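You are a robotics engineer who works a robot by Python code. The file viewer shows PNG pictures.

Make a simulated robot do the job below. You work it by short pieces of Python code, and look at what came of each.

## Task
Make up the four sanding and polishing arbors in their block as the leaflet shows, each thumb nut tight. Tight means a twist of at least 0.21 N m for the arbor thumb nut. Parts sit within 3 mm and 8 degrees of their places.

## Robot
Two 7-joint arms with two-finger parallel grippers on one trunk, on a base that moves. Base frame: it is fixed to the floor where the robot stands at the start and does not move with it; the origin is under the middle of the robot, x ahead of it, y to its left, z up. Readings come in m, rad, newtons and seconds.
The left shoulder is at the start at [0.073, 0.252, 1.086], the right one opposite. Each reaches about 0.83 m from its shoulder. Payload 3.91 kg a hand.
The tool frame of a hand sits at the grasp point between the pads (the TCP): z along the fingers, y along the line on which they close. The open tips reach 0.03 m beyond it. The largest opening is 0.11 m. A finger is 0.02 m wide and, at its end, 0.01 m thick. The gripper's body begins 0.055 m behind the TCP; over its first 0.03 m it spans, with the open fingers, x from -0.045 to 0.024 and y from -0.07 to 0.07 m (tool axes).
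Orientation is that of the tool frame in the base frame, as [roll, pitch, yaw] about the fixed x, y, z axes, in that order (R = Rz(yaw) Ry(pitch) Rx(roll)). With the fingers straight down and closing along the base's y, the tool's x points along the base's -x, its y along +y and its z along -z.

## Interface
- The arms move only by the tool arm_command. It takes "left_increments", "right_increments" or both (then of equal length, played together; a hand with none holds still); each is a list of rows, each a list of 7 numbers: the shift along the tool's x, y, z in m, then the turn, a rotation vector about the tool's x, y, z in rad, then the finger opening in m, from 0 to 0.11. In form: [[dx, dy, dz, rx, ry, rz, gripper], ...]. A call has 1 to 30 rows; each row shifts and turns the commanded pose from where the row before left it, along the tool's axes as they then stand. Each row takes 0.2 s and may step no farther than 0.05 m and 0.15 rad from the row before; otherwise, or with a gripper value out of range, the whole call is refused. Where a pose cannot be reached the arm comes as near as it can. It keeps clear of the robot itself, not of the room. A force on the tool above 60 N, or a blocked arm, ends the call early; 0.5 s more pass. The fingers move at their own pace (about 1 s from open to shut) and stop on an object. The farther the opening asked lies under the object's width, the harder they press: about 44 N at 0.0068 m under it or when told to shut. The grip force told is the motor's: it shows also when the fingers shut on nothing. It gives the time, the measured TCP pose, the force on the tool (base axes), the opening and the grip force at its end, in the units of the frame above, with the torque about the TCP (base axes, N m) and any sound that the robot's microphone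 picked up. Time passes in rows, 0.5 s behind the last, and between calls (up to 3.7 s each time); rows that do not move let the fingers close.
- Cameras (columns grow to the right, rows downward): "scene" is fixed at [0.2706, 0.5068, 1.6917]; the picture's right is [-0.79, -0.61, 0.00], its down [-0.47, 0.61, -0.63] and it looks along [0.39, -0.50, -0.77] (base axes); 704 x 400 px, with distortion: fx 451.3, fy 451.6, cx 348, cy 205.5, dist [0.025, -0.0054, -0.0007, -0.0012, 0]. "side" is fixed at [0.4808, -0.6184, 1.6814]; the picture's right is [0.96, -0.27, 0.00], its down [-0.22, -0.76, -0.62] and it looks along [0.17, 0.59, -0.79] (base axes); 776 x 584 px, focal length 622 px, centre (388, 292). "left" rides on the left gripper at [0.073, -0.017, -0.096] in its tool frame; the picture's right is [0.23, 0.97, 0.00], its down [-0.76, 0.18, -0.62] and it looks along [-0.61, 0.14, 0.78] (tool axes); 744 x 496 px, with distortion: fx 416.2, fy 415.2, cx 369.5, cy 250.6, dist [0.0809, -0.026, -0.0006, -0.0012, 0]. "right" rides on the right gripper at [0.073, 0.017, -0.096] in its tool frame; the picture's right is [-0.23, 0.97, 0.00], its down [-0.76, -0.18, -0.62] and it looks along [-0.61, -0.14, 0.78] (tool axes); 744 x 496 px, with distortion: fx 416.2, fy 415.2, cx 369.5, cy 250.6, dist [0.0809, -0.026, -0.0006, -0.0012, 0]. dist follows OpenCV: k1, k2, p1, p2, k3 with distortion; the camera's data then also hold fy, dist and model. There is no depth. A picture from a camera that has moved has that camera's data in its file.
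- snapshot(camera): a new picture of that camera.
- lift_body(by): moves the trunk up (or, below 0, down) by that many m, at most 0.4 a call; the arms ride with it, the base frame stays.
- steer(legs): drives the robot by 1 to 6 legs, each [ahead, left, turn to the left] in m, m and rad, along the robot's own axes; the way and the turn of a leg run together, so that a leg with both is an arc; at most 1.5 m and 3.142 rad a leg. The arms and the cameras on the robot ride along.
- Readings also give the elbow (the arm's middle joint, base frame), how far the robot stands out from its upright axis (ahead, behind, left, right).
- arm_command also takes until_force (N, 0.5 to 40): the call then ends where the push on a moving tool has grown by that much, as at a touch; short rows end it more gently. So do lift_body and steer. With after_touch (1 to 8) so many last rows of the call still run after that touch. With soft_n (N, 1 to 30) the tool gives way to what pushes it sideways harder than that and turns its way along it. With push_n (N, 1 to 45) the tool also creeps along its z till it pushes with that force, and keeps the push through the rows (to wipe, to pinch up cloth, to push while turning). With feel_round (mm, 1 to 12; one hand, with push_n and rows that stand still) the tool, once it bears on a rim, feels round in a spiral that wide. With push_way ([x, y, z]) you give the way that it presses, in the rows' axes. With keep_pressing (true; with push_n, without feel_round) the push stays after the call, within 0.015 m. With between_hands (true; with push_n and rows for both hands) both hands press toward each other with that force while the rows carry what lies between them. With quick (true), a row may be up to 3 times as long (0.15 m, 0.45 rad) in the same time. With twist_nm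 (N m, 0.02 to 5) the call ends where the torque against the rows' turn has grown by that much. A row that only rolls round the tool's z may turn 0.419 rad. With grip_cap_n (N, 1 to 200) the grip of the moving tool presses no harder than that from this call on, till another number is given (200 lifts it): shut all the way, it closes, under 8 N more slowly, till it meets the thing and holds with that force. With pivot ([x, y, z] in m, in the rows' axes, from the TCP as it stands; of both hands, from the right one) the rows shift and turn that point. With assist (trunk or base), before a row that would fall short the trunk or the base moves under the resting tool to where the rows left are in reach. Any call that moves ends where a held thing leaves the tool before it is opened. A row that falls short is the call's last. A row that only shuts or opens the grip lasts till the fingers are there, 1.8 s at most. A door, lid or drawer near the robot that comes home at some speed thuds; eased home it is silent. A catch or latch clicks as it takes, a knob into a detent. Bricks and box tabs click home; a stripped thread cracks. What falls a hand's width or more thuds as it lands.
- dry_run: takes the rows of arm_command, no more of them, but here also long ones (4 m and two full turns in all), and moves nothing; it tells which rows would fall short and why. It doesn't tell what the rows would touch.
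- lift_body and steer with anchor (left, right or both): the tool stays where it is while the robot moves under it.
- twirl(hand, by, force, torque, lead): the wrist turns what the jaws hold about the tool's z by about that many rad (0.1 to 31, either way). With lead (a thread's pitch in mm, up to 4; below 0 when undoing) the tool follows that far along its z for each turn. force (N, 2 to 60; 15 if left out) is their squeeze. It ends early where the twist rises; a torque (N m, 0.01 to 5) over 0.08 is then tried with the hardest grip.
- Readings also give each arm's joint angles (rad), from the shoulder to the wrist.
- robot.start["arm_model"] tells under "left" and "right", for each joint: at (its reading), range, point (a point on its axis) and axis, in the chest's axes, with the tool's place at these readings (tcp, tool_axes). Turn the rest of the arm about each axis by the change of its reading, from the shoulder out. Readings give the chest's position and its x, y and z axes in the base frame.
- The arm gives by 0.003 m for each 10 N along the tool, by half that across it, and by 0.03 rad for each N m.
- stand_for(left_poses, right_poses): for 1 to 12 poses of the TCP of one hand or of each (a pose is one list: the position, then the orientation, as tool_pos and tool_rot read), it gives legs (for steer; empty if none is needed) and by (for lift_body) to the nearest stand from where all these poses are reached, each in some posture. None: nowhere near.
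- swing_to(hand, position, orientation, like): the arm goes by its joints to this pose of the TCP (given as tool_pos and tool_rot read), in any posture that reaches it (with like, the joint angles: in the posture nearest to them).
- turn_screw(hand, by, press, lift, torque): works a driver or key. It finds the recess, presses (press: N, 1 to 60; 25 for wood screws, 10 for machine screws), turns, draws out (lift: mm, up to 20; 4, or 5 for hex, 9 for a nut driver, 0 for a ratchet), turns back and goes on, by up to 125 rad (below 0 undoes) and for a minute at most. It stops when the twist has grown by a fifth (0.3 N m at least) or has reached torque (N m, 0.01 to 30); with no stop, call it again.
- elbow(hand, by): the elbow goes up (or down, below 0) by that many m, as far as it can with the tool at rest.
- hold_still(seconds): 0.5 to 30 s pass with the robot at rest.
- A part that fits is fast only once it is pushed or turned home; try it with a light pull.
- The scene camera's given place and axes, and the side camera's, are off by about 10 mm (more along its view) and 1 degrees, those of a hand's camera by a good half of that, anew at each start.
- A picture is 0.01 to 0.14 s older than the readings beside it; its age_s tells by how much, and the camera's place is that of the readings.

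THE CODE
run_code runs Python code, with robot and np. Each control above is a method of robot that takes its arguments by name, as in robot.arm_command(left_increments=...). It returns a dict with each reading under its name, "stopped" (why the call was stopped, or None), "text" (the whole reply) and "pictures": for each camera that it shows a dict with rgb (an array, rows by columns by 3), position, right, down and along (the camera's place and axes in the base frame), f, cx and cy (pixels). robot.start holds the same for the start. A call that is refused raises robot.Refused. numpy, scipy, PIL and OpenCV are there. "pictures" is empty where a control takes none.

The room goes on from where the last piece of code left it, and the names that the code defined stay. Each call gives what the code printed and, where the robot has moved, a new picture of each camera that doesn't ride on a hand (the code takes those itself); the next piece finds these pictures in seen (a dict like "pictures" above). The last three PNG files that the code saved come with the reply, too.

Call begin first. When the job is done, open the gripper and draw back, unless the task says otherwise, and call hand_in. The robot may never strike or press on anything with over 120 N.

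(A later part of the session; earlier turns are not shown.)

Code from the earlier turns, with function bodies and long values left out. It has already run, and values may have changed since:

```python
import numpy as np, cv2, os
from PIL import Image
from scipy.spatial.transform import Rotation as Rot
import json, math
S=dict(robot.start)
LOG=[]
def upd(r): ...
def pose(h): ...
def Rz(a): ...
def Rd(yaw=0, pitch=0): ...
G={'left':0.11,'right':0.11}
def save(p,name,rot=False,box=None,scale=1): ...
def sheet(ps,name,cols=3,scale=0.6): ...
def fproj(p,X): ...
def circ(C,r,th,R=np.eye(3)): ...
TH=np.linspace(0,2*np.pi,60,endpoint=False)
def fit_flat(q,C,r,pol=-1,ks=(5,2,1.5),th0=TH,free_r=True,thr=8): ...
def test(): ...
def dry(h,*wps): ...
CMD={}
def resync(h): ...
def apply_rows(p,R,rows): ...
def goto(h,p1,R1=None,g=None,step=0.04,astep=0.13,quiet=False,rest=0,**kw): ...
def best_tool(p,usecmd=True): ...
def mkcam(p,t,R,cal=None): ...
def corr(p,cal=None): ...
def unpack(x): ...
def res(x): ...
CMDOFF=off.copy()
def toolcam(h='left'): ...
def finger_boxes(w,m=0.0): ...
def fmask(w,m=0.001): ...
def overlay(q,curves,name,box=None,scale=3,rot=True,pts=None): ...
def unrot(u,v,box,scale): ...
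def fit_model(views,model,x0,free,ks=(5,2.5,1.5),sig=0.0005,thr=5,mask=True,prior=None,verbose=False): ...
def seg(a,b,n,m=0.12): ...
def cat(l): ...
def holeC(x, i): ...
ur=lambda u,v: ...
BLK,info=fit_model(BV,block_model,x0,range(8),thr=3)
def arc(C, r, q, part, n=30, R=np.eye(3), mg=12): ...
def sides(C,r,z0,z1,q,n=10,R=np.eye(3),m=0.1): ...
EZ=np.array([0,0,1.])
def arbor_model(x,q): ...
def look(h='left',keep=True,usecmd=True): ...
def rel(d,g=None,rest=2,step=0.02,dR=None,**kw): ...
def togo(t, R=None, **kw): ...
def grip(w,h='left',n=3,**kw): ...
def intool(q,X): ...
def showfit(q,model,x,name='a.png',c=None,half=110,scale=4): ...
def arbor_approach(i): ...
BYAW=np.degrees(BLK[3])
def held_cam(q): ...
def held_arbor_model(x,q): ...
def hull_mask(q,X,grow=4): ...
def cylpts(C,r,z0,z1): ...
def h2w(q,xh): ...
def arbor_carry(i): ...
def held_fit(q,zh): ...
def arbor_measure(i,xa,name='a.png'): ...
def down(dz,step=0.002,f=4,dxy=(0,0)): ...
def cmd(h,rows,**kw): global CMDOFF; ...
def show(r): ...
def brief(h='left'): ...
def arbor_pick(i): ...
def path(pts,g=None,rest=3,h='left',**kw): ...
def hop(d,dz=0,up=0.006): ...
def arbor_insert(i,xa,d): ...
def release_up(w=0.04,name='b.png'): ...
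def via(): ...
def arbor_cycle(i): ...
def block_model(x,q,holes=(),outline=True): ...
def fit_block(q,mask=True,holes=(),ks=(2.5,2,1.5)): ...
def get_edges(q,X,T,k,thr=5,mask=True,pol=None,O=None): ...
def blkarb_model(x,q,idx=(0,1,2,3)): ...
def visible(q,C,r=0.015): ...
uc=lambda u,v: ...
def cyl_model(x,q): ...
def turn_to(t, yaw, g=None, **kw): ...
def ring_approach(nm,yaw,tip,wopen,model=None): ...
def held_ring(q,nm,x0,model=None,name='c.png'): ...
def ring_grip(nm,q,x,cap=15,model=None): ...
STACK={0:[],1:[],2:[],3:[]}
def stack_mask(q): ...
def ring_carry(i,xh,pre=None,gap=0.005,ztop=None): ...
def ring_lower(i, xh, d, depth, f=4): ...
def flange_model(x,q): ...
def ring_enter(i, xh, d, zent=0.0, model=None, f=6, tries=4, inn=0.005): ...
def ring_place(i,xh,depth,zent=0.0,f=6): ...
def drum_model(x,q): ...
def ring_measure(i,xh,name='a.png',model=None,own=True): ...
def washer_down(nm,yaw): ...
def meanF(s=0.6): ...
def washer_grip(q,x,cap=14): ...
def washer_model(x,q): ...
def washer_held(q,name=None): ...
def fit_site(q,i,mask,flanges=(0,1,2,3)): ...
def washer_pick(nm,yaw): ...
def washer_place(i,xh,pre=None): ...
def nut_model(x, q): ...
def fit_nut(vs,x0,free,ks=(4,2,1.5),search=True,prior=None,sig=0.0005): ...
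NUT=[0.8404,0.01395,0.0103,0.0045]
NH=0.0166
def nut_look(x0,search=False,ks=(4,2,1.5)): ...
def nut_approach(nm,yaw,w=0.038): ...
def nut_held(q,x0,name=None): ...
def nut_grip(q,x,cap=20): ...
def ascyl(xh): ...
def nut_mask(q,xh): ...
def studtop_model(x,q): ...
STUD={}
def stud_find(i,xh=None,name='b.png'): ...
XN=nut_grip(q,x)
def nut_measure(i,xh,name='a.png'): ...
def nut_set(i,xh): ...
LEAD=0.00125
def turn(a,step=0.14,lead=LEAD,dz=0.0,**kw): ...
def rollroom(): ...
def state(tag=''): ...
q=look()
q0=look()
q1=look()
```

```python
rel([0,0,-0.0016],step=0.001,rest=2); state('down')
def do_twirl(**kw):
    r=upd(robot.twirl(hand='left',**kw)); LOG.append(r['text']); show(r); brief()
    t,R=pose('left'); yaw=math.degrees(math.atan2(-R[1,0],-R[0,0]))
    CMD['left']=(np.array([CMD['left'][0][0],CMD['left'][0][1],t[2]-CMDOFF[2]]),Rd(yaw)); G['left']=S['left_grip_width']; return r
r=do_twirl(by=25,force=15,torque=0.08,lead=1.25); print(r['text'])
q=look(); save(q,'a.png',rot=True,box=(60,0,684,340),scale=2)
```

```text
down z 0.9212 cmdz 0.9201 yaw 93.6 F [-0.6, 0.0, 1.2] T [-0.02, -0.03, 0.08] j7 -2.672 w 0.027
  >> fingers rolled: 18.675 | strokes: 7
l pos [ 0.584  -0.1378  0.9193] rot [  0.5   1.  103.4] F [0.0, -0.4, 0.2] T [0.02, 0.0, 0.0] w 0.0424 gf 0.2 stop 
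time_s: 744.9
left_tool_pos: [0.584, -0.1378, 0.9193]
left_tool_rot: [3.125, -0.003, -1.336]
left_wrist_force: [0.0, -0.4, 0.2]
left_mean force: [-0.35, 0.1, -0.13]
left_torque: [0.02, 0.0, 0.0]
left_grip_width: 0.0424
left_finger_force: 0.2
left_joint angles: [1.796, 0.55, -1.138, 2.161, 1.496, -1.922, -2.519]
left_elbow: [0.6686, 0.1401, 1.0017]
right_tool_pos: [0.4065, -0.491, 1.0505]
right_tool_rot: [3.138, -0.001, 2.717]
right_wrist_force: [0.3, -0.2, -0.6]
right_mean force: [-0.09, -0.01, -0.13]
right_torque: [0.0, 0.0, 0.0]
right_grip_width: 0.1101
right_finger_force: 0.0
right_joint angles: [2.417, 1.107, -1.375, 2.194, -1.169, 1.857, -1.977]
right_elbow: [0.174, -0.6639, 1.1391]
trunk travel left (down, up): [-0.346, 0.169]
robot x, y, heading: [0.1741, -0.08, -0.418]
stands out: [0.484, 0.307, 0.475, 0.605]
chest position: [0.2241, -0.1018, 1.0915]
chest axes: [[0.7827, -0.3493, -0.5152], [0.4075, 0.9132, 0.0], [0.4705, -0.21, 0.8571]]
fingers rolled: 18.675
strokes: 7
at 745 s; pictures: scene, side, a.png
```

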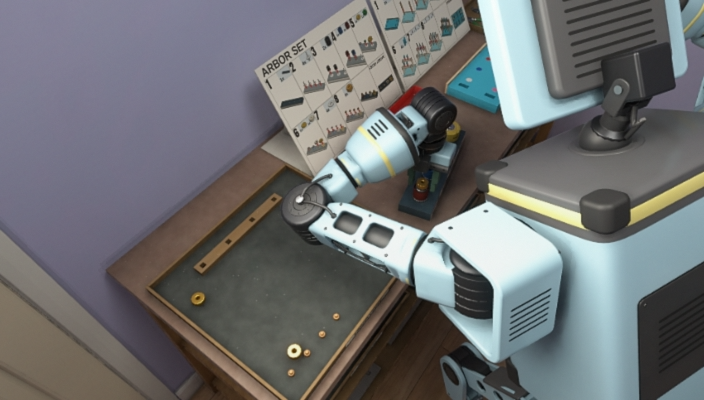

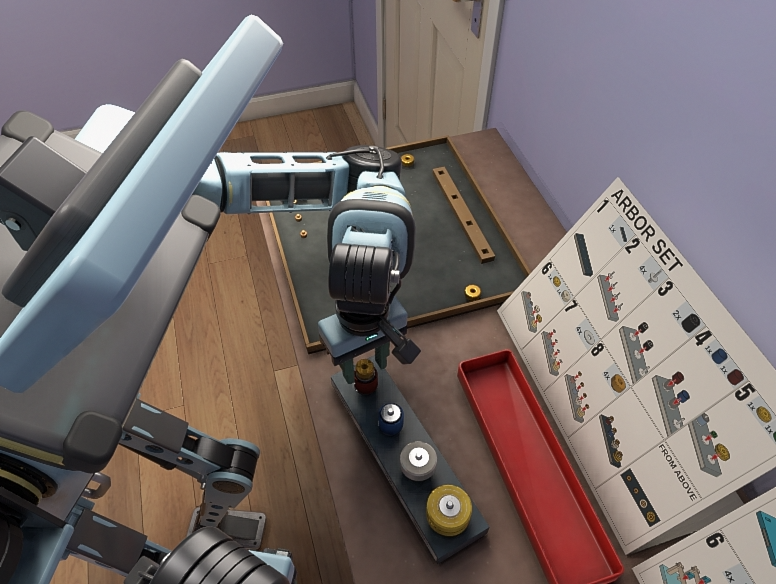

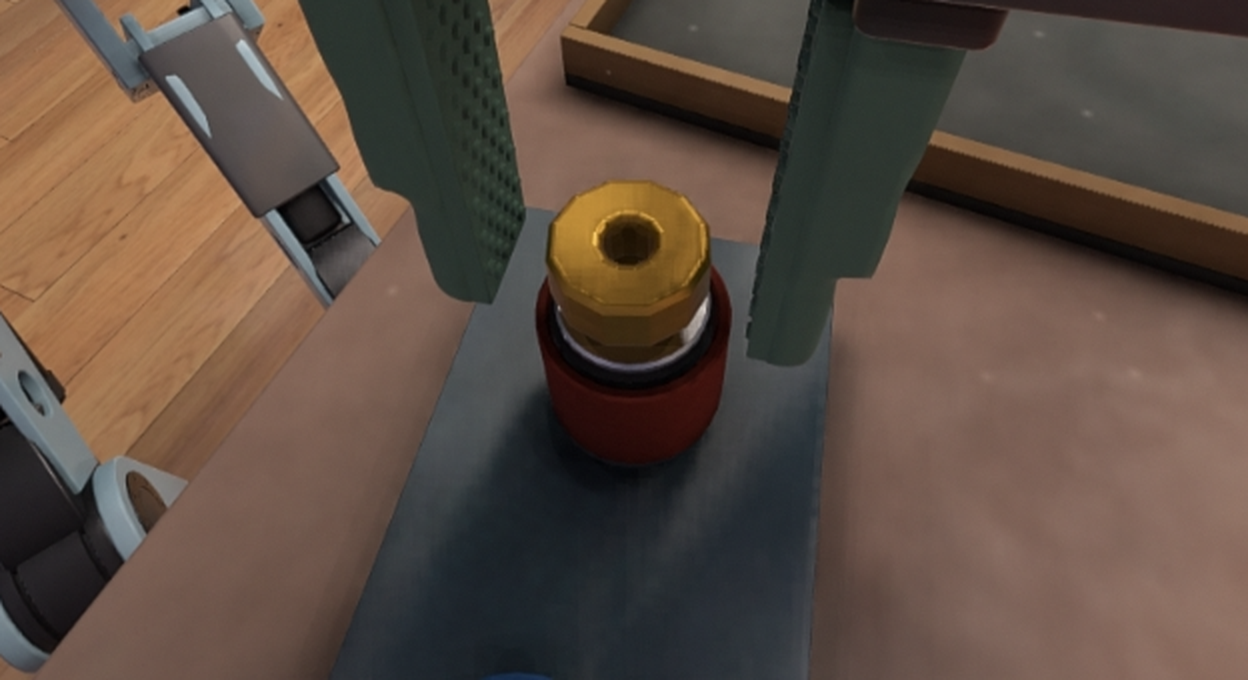

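```python
def set_elbow(z=1.13):
    by=z-S['left_elbow'][2]
    if abs(by)>0.02:
        r=upd(robot.elbow(hand='left',by=float(by))); LOG.append(r['text']); show(r); print('elbow',S['left_elbow'],S['left_joint angles'])
def roll_to(j7,step=0.4):
    a=S['left_joint angles'][6]-j7; n=int(math.ceil(abs(a)/step))
    if n: cmd('left',[[0,0,0,0,0,a/n,G['left']]]*n+[[0,0,0,0,0,0,G['left']]]*2)
def yaw_now(): R=CMD['left'][1]; return math.degrees(math.atan2(-R[1,0],-R[0,0]))
def nut_state(i,z0,name='a.png'):
    q=look(); H=holeC(BLK,i)
    M=stack_mask(q)|hull_mask(q,cylpts(H,0.014,0.03,0.06))
    xb,ib=fit_site(q,i,M); H=holeC(xb,i)
    best=None
    for dz in (-0.003,-0.0015,0,0.0015,0.003):
        x,info=fit_nut([q],[H[0],H[1],H[2]+z0+dz,*NUT[1:],0],[0,1,2,6],ks=(2.5,1.5),prior=[(0,H[0],0.0003),(1,H[1],0.0003)])
        s_=info['n']*info['inl']-info['med']*20
        if best is None or s_>best[0]: best=(s_,x,info)
    _,x,info=best
    print('blk d',np.round((xb[:3]-BLK[:3])*1000,2),round(np.degrees(xb[3]),2),ib['n'],round(ib['inl'],2),'| nut - hole',np.round((x[:3]-H)*1000,2),'phase',round(np.degrees(x[6])%30,1),info['n'],round(info['inl'],2),'in tool',np.round(intool(q,x[:3])*1000,2))
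    if name: overlay(q,[],name,box=(160,0,584,320),scale=3,pts=np.vstack([fproj(q,blkarb_model(xb,q)[0])[ib['E'][0][2]],fproj(q,nut_model(x,q)[0])]))
    return q,x,xb
t,R=pose('left'); CMD['left']=(t-CMDOFF,R)
rel([0,0,0.03],rest=0); goto('left',CMD['left'][0],Rd(yaw_now()),quiet=True)
set_elbow()
roll_to(2.25); brief()
H=holeC(BLK,0); togo([H[0],H[1],0.945],Rd(BYAW),rest=3)
q,x,xb=nut_state(0,0.053)
```

```text
elbow [0.6714, 0.1582, 1.1289] [2.257, 0.611, -1.552, 2.152, 1.728, -1.595, -2.517]
l pos [ 0.5832 -0.1386  0.9483] rot [ 0.2 -0.2 16.5] F [0.1, -0.3, -0.2] T [0.02, -0.01, -0.04] w 0.0424 gf 0.1 stop 
l pos [ 0.5811 -0.1382  0.9448] rot [ 0.3 -0.3 14.3] F [0.0, 0.3, -0.2] T [0.0, -0.01, 0.01] w 0.0424 gf 0.1 stop 
blk d [ 0.17 -0.01  0.12] 14.39 68 0.91 | nut - hole [ 0.31  0.18 51.37] phase 25.2 43 0.84 in tool [-1.13 -0.08 47.45]
at 751 s; pictures: scene, side, a.png
```

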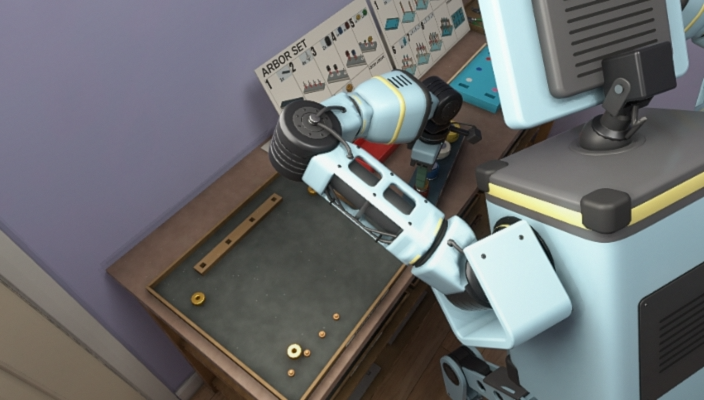

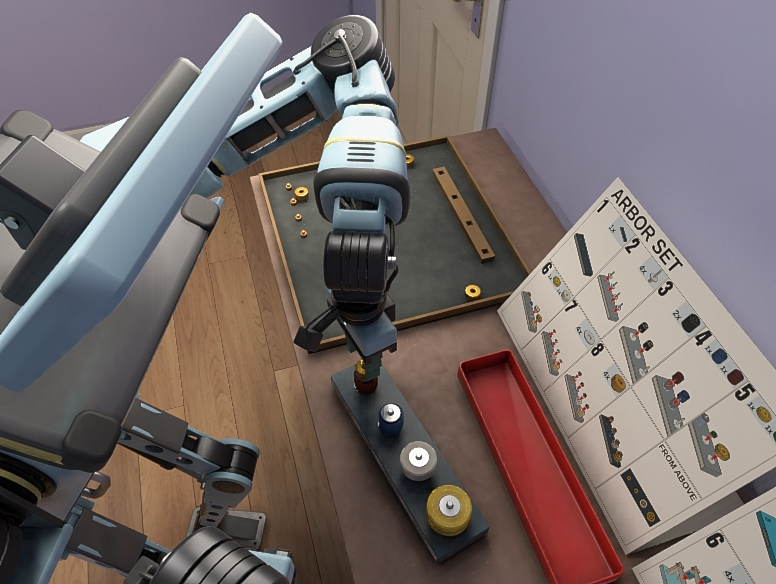

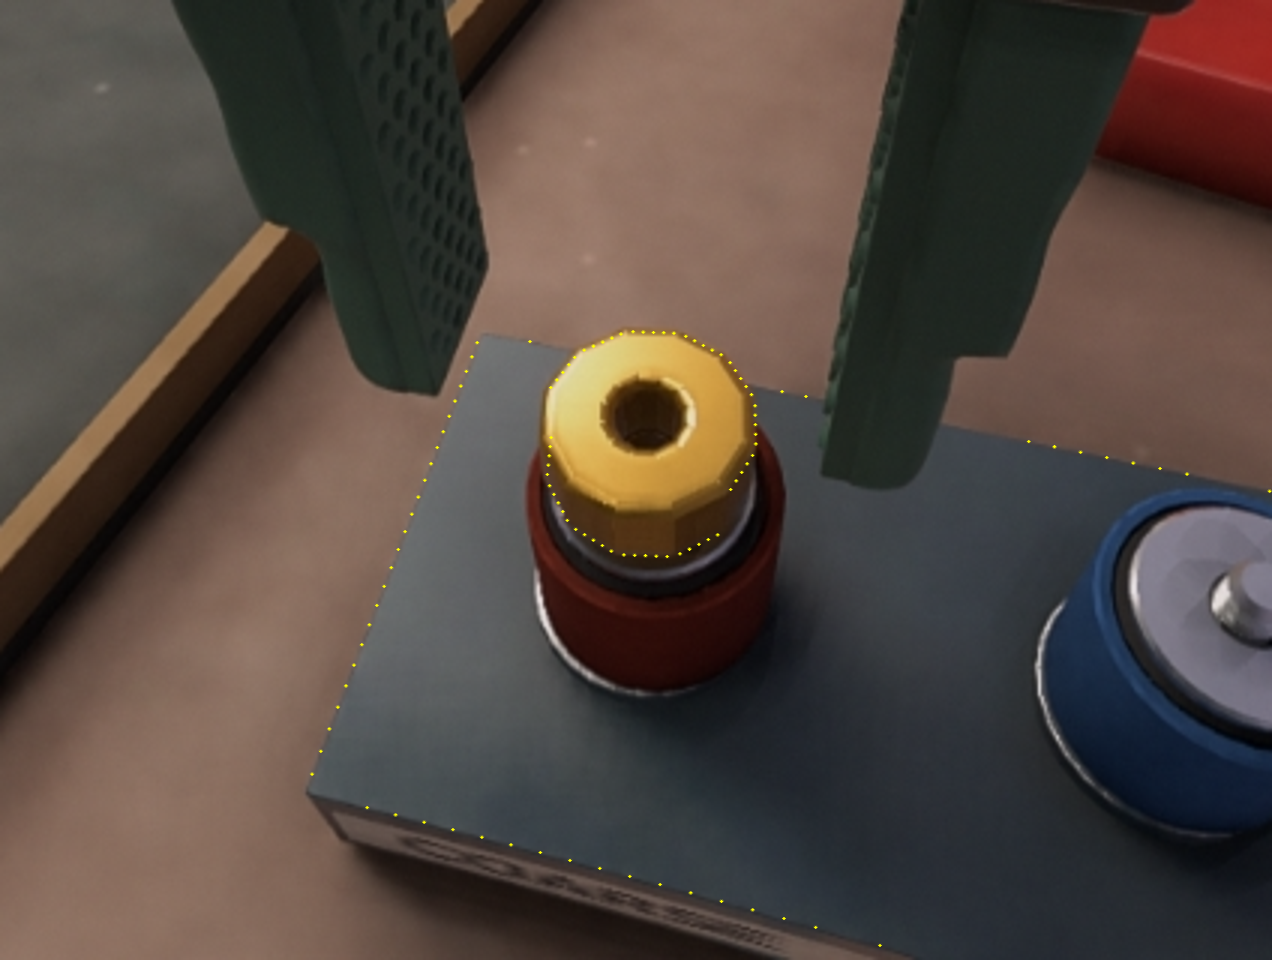

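```python
def meanT(n=6):
    T=[];F=[]
    for k in range(n):
        r=upd(robot.hold_still(seconds=0.5)); LOG.append(r['text']); show(r); T.append(S['left_torque']);F.append(S['left_wrist_force'])
    T=np.array(T); print('  Tz',np.round(T[:,2],2),'mean T',np.round(T.mean(0),3),'F',np.round(np.mean(F,0),1),'j7',S['left_joint angles'][6],'w',S['left_grip_width'],S['left_finger_force']); return T[:,2].mean()
def nut_regrip(i,q,x,yaw0=BYAW,cap=35):
    ph=np.degrees(x[6]); yaw=yaw0+((ph-yaw0+15)%30-15)
    d=x[:3]-q['T'][0]
    goto('left',CMD['left'][0]+np.array([d[0],d[1],0])-Rz(yaw)@np.array([0,0.0004,0]),Rd(yaw),g=0.040,quiet=True)
    r=rel([0,0,d[2]+0.0198],step=0.005,rest=0,until_force=5); assert not r['stopped']; grip(0.034,n=3)
    q,x,xb=nut_state(i,x[2]-BLK[2],None); e=intool(q,x[:3])
    if np.hypot(e[0],e[1]-0.0004)>0.0007:
        t,R=q['T']; hop(R@np.array([e[0],e[1]-0.0004,0])*0.7,up=0.003); q,x,xb=nut_state(i,x[2]-BLK[2],None)
    grip(0.0,grip_cap_n=cap,n=7); brief(); return q,x
q,x=nut_regrip(0,q,x); meanT()
r=turn(1.5,step=0.05,twist_nm=0.08); print(r['stopped']); meanT()
```

```text
blk d [0.31 0.31 0.46] 14.35 46 0.85 | nut - hole [-0.53  0.11 53.  ] phase 26.1 38 0.97 in tool [ 0.96  1.12 18.18]
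blk d [-0.02  0.21  0.44] 14.39 43 0.91 | nut - hole [ 0.34  0.51 51.32] phase 25.8 41 0.95 in tool [-0.73  0.75 19.77]
l pos [ 0.582  -0.1386  0.9163] rot [ 0.3 -0.2 24.7] F [0.4, 0.4, 0.2] T [-0.01, 0.0, 0.01] w 0.0263 gf 35.0 stop 
  Tz [ 0.01  0.01 -0.01  0.01 -0.01  0.  ] mean T [ 0.    -0.007  0.002] F [-0.2 -0.1 -0.1] j7 2.356 w 0.0263 34.5
stopped in row 10 (left hand): the torque grew by the amount asked; the commanded pose is now the measured one
  Tz [ 0.    0.01  0.02  0.01 -0.03 -0.04] mean T [-0.017 -0.002 -0.005] F [-0.1  0.1  0.1] j7 1.963 w 0.0263 34.5
at 769 s; pictures: scene, side
```

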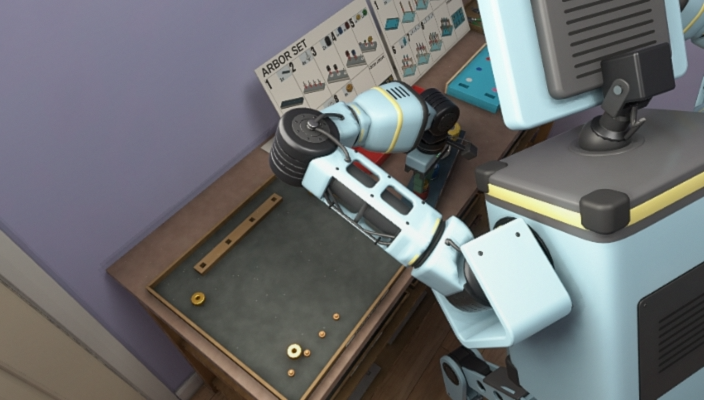

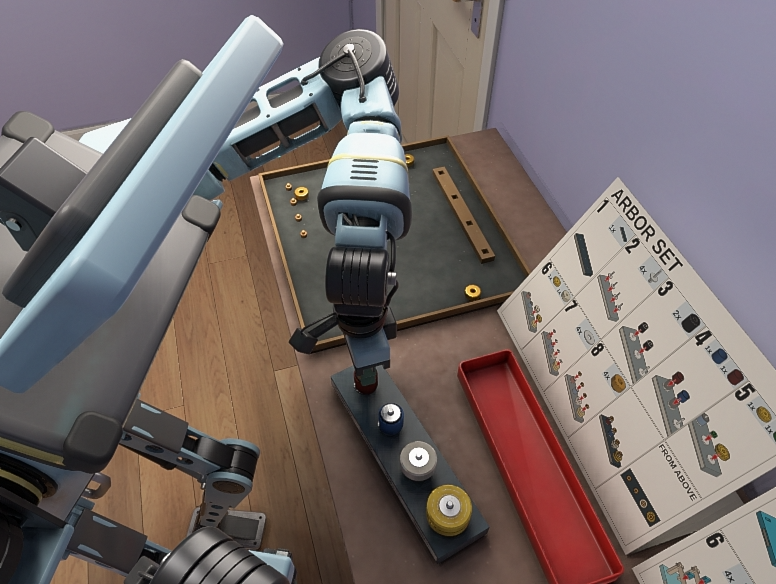

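```python
def tstep(a,guard=0.35):
    r=turn(a,step=0.02,twist_nm=guard); T=[S['left_torque'][2]]
    for k in range(2):
        r2=upd(robot.hold_still(seconds=0.5)); show(r2); T.append(S['left_torque'][2])
    print('  j7',S['left_joint angles'][6],'Tz',T,round(np.mean(T),3),'F',S['left_wrist_force'],'w',S['left_grip_width'],r['stopped'] or ''); return np.mean(T),r['stopped']
for k in range(8):
    T,st=tstep(0.04)
    if T>0.15 or st: break
q,x,xb=nut_state(0,0.052)
```

```text
j7 1.929 Tz [0.09, 0.04, 0.08] 0.07 F [-0.4, -0.3, 0.1] w 0.0263 
  j7 1.887 Tz [0.05, 0.05, 0.06] 0.053 F [-0.6, 0.6, -0.2] w 0.0263 
  j7 1.847 Tz [0.08, 0.06, 0.06] 0.067 F [0.0, 0.3, -0.5] w 0.0263 
  j7 1.81 Tz [0.14, 0.02, 0.02] 0.06 F [-0.1, 0.3, -0.1] w 0.0263 
  j7 1.768 Tz [0.1, 0.06, 0.05] 0.07 F [0.5, -0.3, 1.0] w 0.0263 
  j7 1.731 Tz [0.13, 0.04, 0.03] 0.067 F [-0.3, 0.1, 0.1] w 0.0263 
  j7 1.691 Tz [0.04, 0.04, 0.03] 0.037 F [0.1, 0.0, 0.2] w 0.0263 
  j7 1.653 Tz [0.12, 0.06, 0.08] 0.087 F [0.4, -0.3, -0.3] w 0.0263 
blk d [ 0.32 -0.09  0.05] 14.3 72 0.93 | nut - hole [ 0.05  0.22 52.13] phase 13.7 35 0.97 in tool [-0.22  0.41 18.55]
at 783 s; pictures: scene, side, a.png
```

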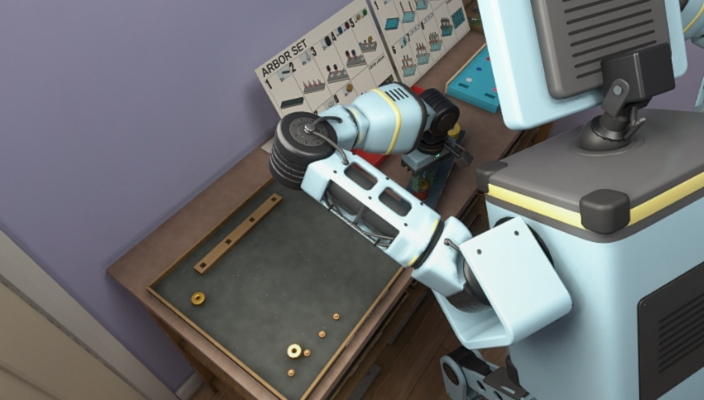

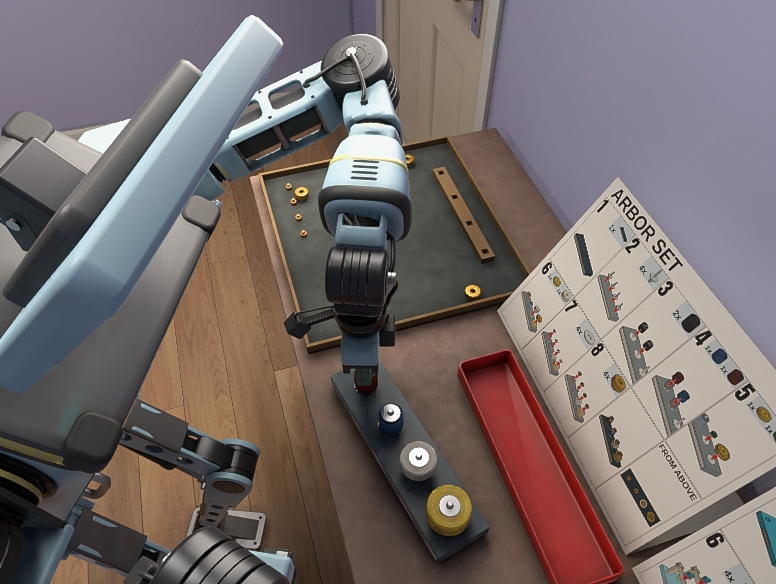

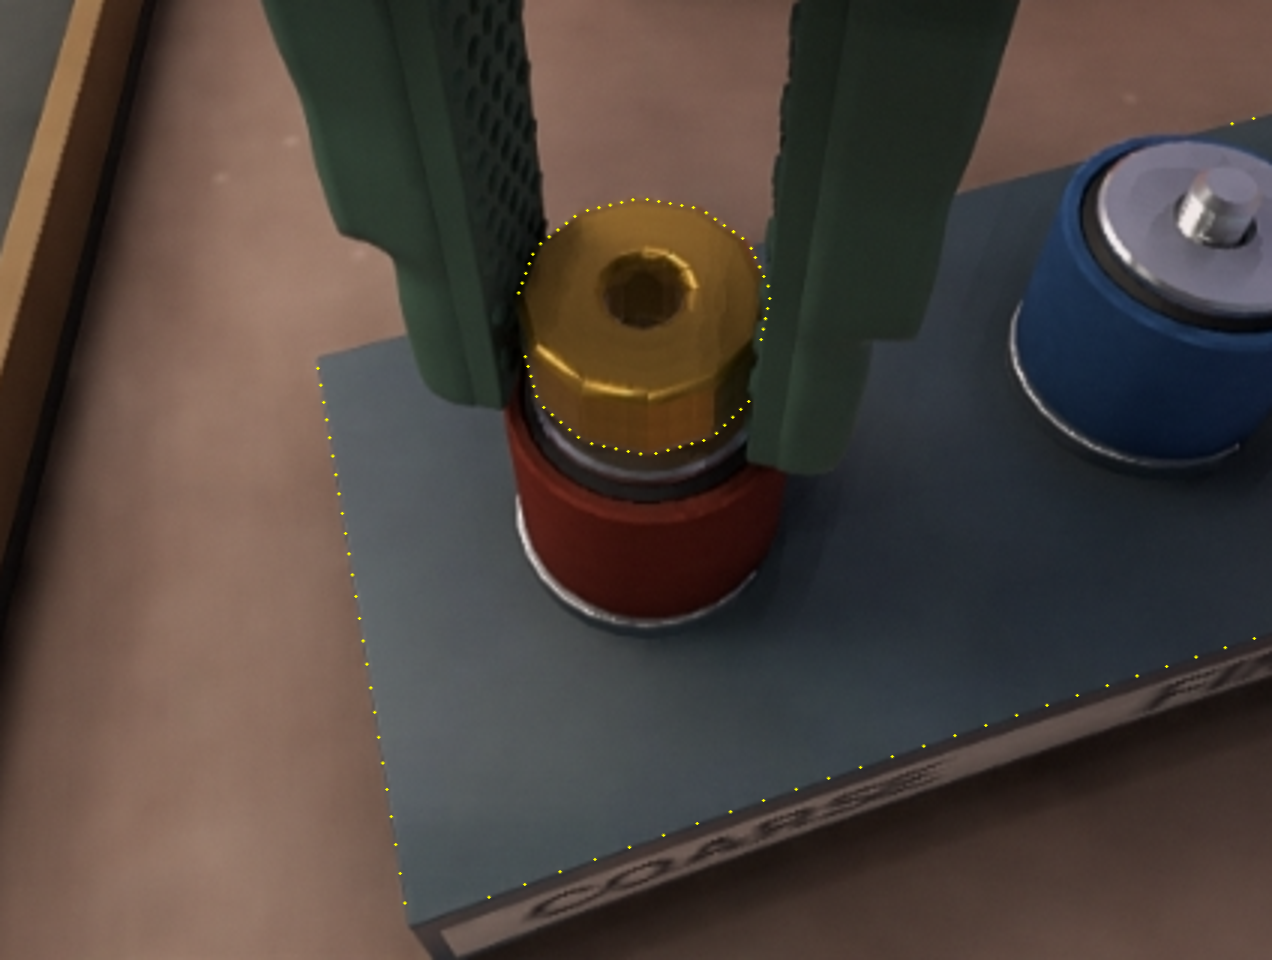

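```python
for k in range(8):
    T,st=tstep(0.1,guard=0.3)
    if T>0.2 or st: break
q,x,xb=nut_state(0,0.052)
```

```text
j7 1.546 Tz [0.15, 0.07, 0.06] 0.093 F [0.2, 0.1, 0.0] w 0.0263 
  j7 1.452 Tz [0.12, 0.09, 0.07] 0.093 F [-0.4, -0.5, 0.1] w 0.0263 
  j7 1.356 Tz [0.13, 0.08, 0.06] 0.09 F [0.0, -0.3, 0.0] w 0.0263 
  j7 1.255 Tz [0.14, 0.06, 0.06] 0.087 F [0.1, -0.1, 0.9] w 0.0263 
  j7 1.15 Tz [0.17, 0.11, 0.05] 0.11 F [-0.6, -0.2, -0.5] w 0.0263 
  j7 1.056 Tz [0.14, 0.12, 0.09] 0.117 F [0.0, 1.3, -0.2] w 0.0263 
  j7 0.955 Tz [0.15, 0.11, 0.06] 0.107 F [-0.4, 0.4, 0.4] w 0.0263 
  j7 0.855 Tz [0.12, 0.14, 0.1] 0.12 F [0.0, 0.7, 0.2] w 0.0263 
blk d [-0.26 -0.19  0.59] 14.21 75 0.95 | nut - hole [ 0.49  0.1  52.03] phase 28.1 32 0.97 in tool [-0.06  0.33 18.09]
at 801 s; pictures: scene, side, a.png
```

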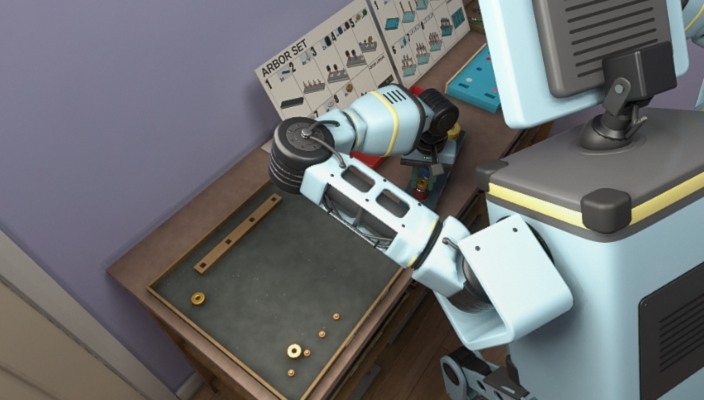

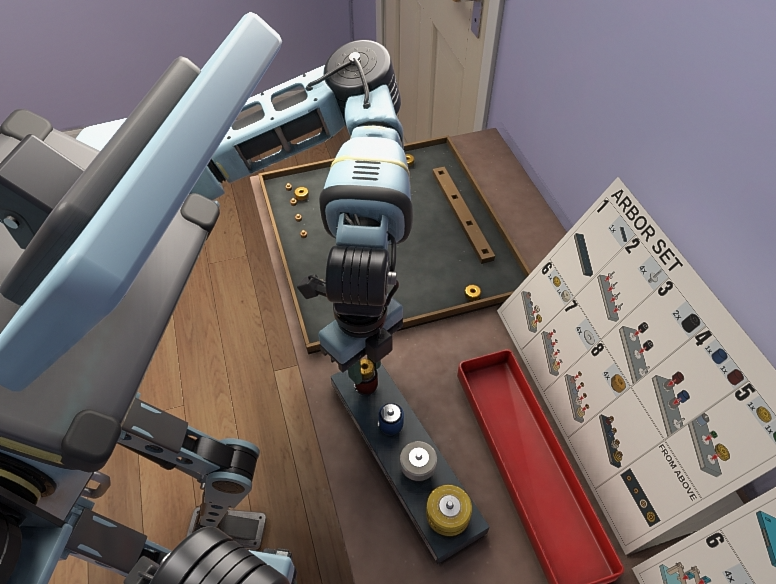

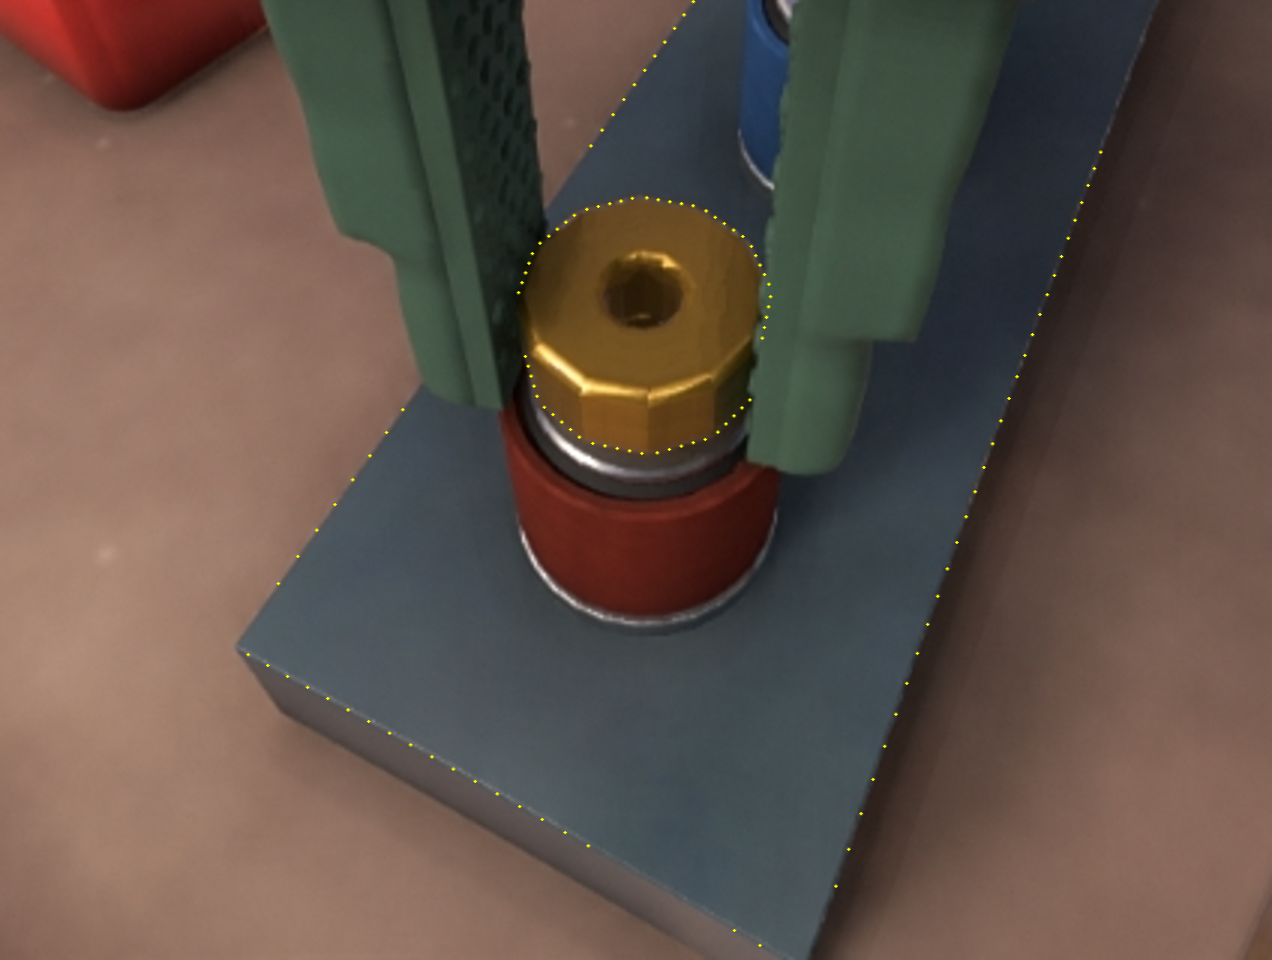

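```python
def tstep(a,guard=0.35,step=0.03):
    r=turn(a,step=step,twist_nm=guard); T=[S['left_torque'][2]]
    for k in range(2):
        r2=upd(robot.hold_still(seconds=0.5)); show(r2); T.append(S['left_torque'][2])
    print('  j7',S['left_joint angles'][6],'Tz',T,round(np.mean(T),3),'F',S['left_wrist_force'],'w',S['left_grip_width'],r['stopped'] or ''); return T,r['stopped']
for k in range(9):
    T,st=tstep(0.2,guard=0.3)
    if T[0]>0.27 or st: break
q,x,xb=nut_state(0,0.052)
```

```text
j7 0.66 Tz [0.21, 0.14, 0.15] 0.167 F [0.0, -0.2, 0.1] w 0.0263 
  j7 0.461 Tz [0.23, 0.16, 0.16] 0.183 F [1.4, 0.7, 0.5] w 0.0263 
  j7 0.262 Tz [0.22, 0.17, 0.17] 0.187 F [0.1, -0.6, 0.2] w 0.0263 
  j7 0.061 Tz [0.28, 0.19, 0.17] 0.213 F [1.9, 1.8, 0.0] w 0.0263 
blk d [ 0.11 -0.32  0.46] 14.26 70 0.91 | nut - hole [ 0.05  0.16 52.59] phase 12.9 33 0.97 in tool [ 0.22  0.32 17.74]
at 812 s; pictures: scene, side, a.png
```

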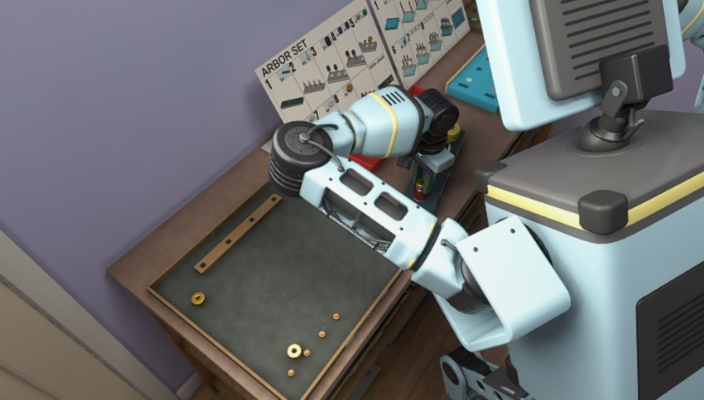

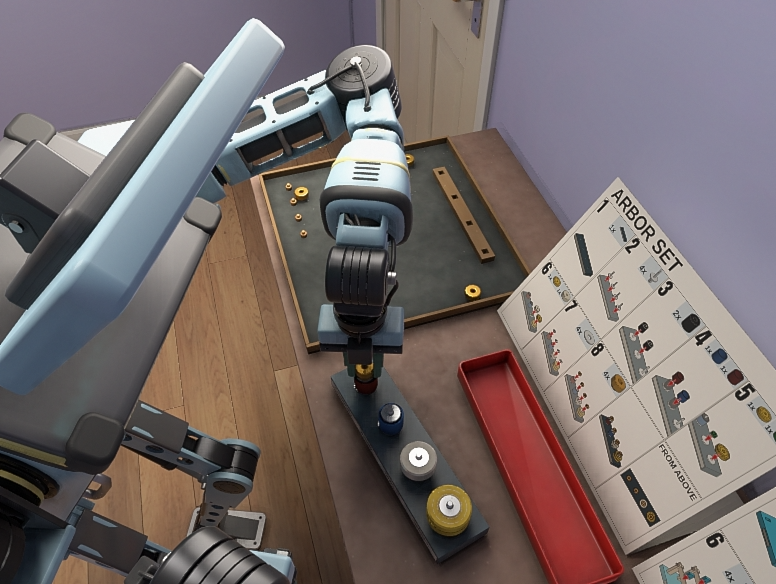

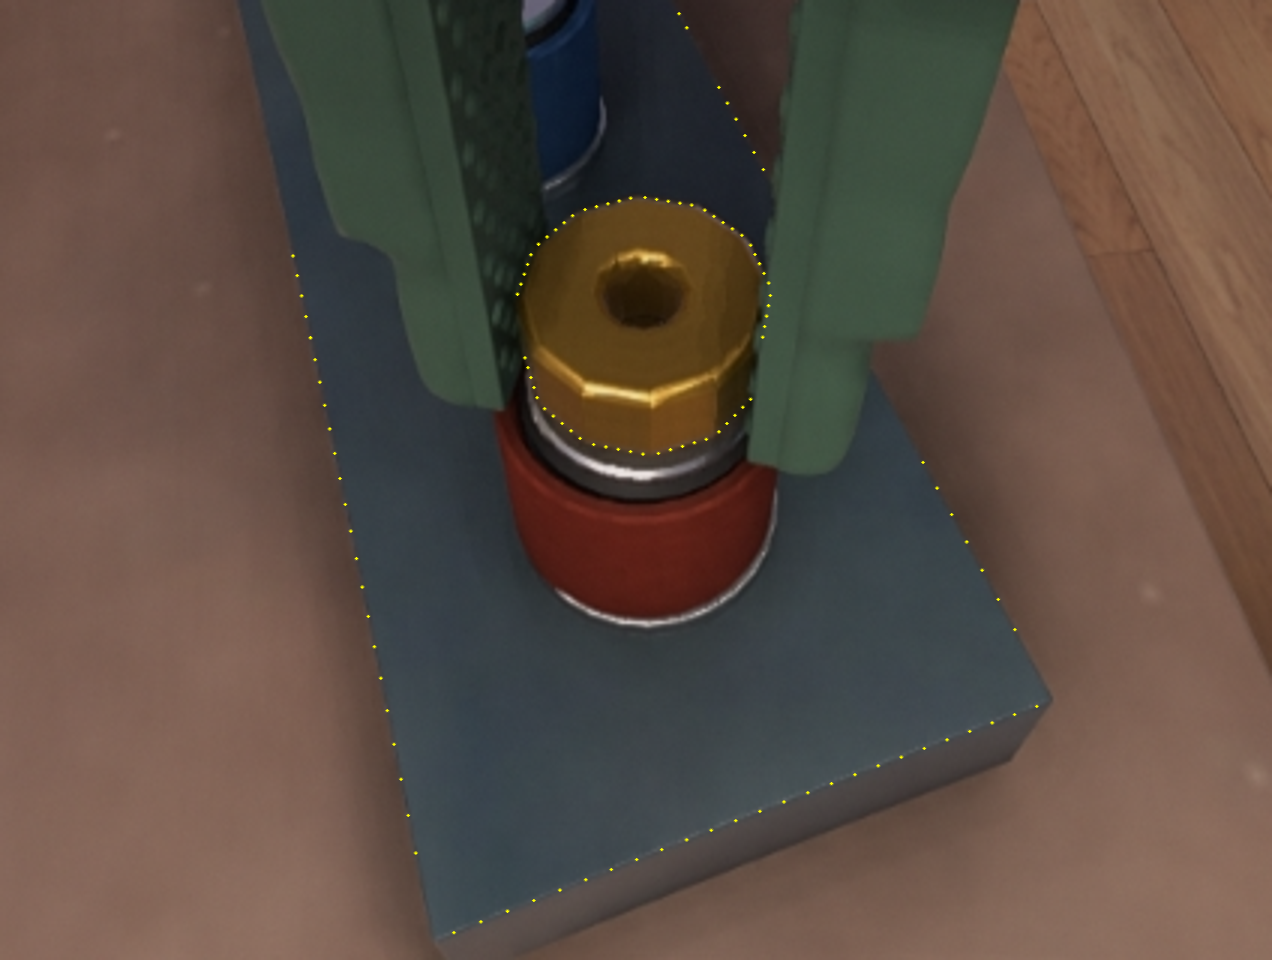

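```python
for k in range(8):
    T,st=tstep(0.2,guard=0.3)
    if np.mean(T[1:])>0.255 or T[0]>0.37 or st: break
meanT(4)
q,x,xb=nut_state(0,0.052)
```

```text
j7 -0.136 Tz [0.33, 0.27, 0.2] 0.267 F [-0.1, -0.1, 0.0] w 0.0264 
  j7 -0.332 Tz [0.38, 0.29, 0.21] 0.293 F [2.6, 1.7, 1.1] w 0.0264 
  Tz [0.19 0.2  0.13 0.14] mean T [ 0.002 -0.042  0.165] F [2.1 2.1 0.2] j7 -0.333 w 0.0264 35.1
blk d [ 0.69 -0.67  0.19] 14.23 97 0.9 | nut - hole [ 0.04 -0.01 52.38] phase 20.7 36 0.89 in tool [ 0.3   0.47 17.85]
at 821 s; pictures: scene, side, a.png
```

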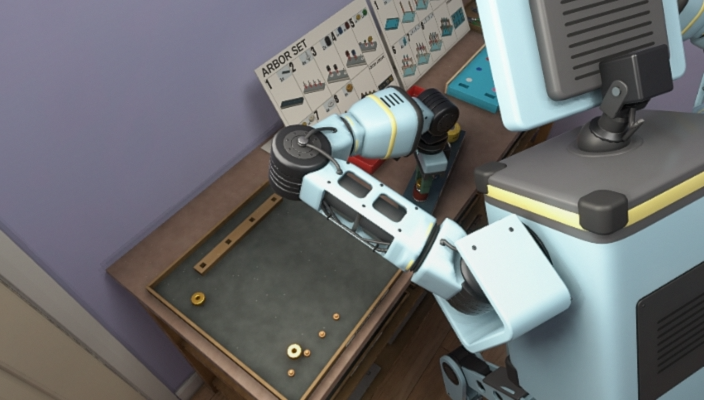

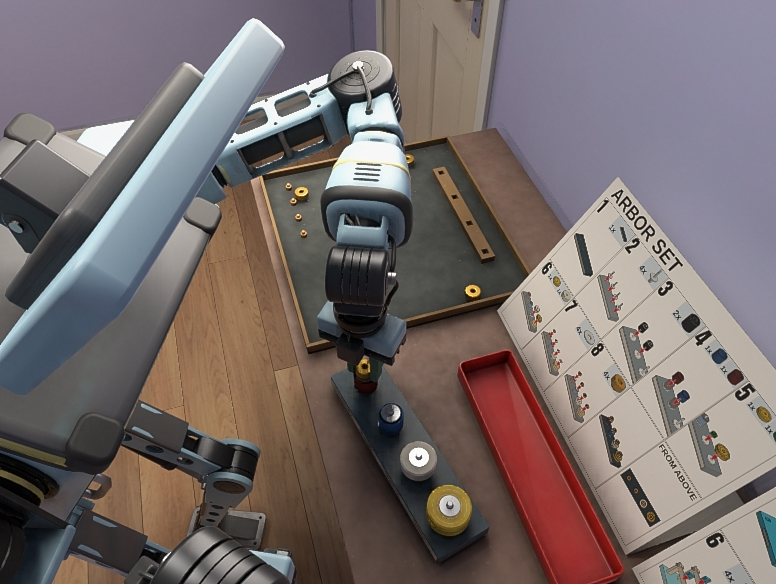

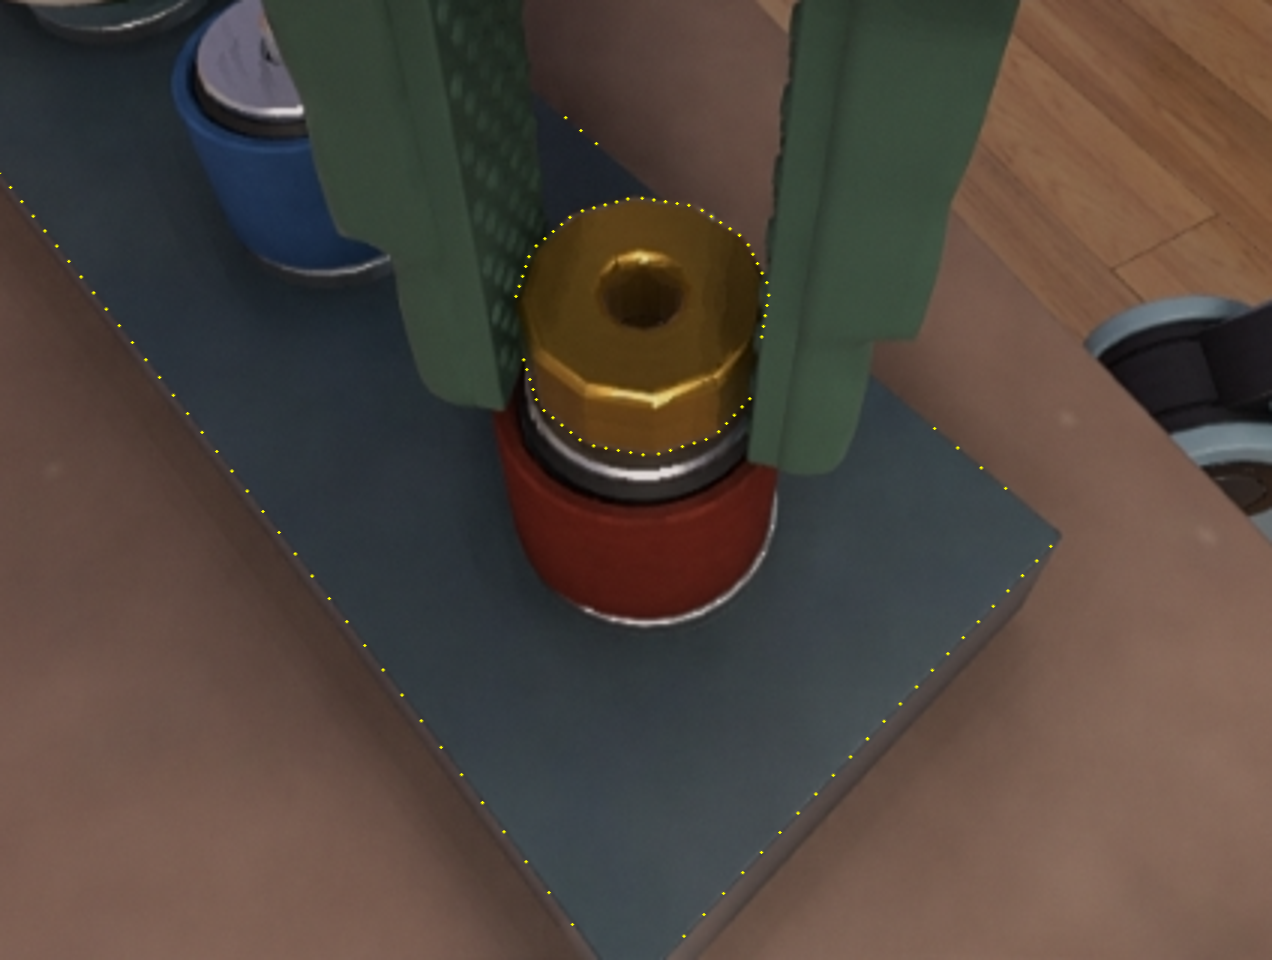

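```python
def nut_release(i):
    grip(0.040,n=4); rel([0,0,0.035],step=0.012,rest=0)
    goto('left',CMD['left'][0],Rd(yaw_now()),quiet=True)
    H=holeC(BLK,i); 
    a=(BYAW-yaw_now())%360  # anticlockwise back to the front view
    if S['left_joint angles'][6]+math.radians(a)>2.9: a-=360
    n=int(math.ceil(abs(math.radians(a))/0.4))
    if n: cmd('left',[[0,0,0,0,0,-math.radians(a)/n,G['left']]]*n)
    set_elbow(); togo([H[0],H[1],0.95],Rd(BYAW),rest=3,quiet=True)
    STACK[i].append((0.014,0.030,0.051))
    q,x,xb=nut_state(i,0.052,'b.png')
    togo([H[0],H[1],0.985],quiet=True); print(S['left_joint angles'])
nut_release(0)
turn_to([0.72,0.0,0.98],-40)
q,x,d=nut_approach('n4',-75,w=0.037)
```

```text
elbow [0.6708, 0.1565, 1.1335] [2.29, 0.609, -1.564, 2.15, 1.749, -1.59, 2.204]
blk d [ 0.47 -0.11 -0.64] 14.37 67 0.96 | nut - hole [ 0.22  0.19 50.89] phase 22.6 42 0.9 in tool [-0.2  -0.09 54.33]
[2.342, 0.604, -1.51, 2.128, 1.827, -1.641, 2.199]
nut [808.1147  -4.8022 840.111 ] phase 22.2 rel [ -0.2774   0.6769 -50.8619] 60 1.0
l pos [ 0.8086 -0.0058  0.8601] rot [  0.4   0.2 -75.4] F [0.2, -0.3, 0.5] T [-0.01, 0.04, 0.01] w 0.0375 gf 0.0 stop 
nut [809.0192  -5.6501 840.3261] phase 22.8 rel [ -0.1522   0.9776 -19.9896] 59 1.0
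nut [807.9146  -4.6712 839.4759] phase 22.6 rel [ -0.1168  -0.3916 -19.9161] 59 0.98
nut [807.7439  -4.7276 839.2773] phase 23.0 rel [ -0.3434  -0.2334 -20.2902] 58 1.0
at 838 s; pictures: scene, side, b.png, c.png
```

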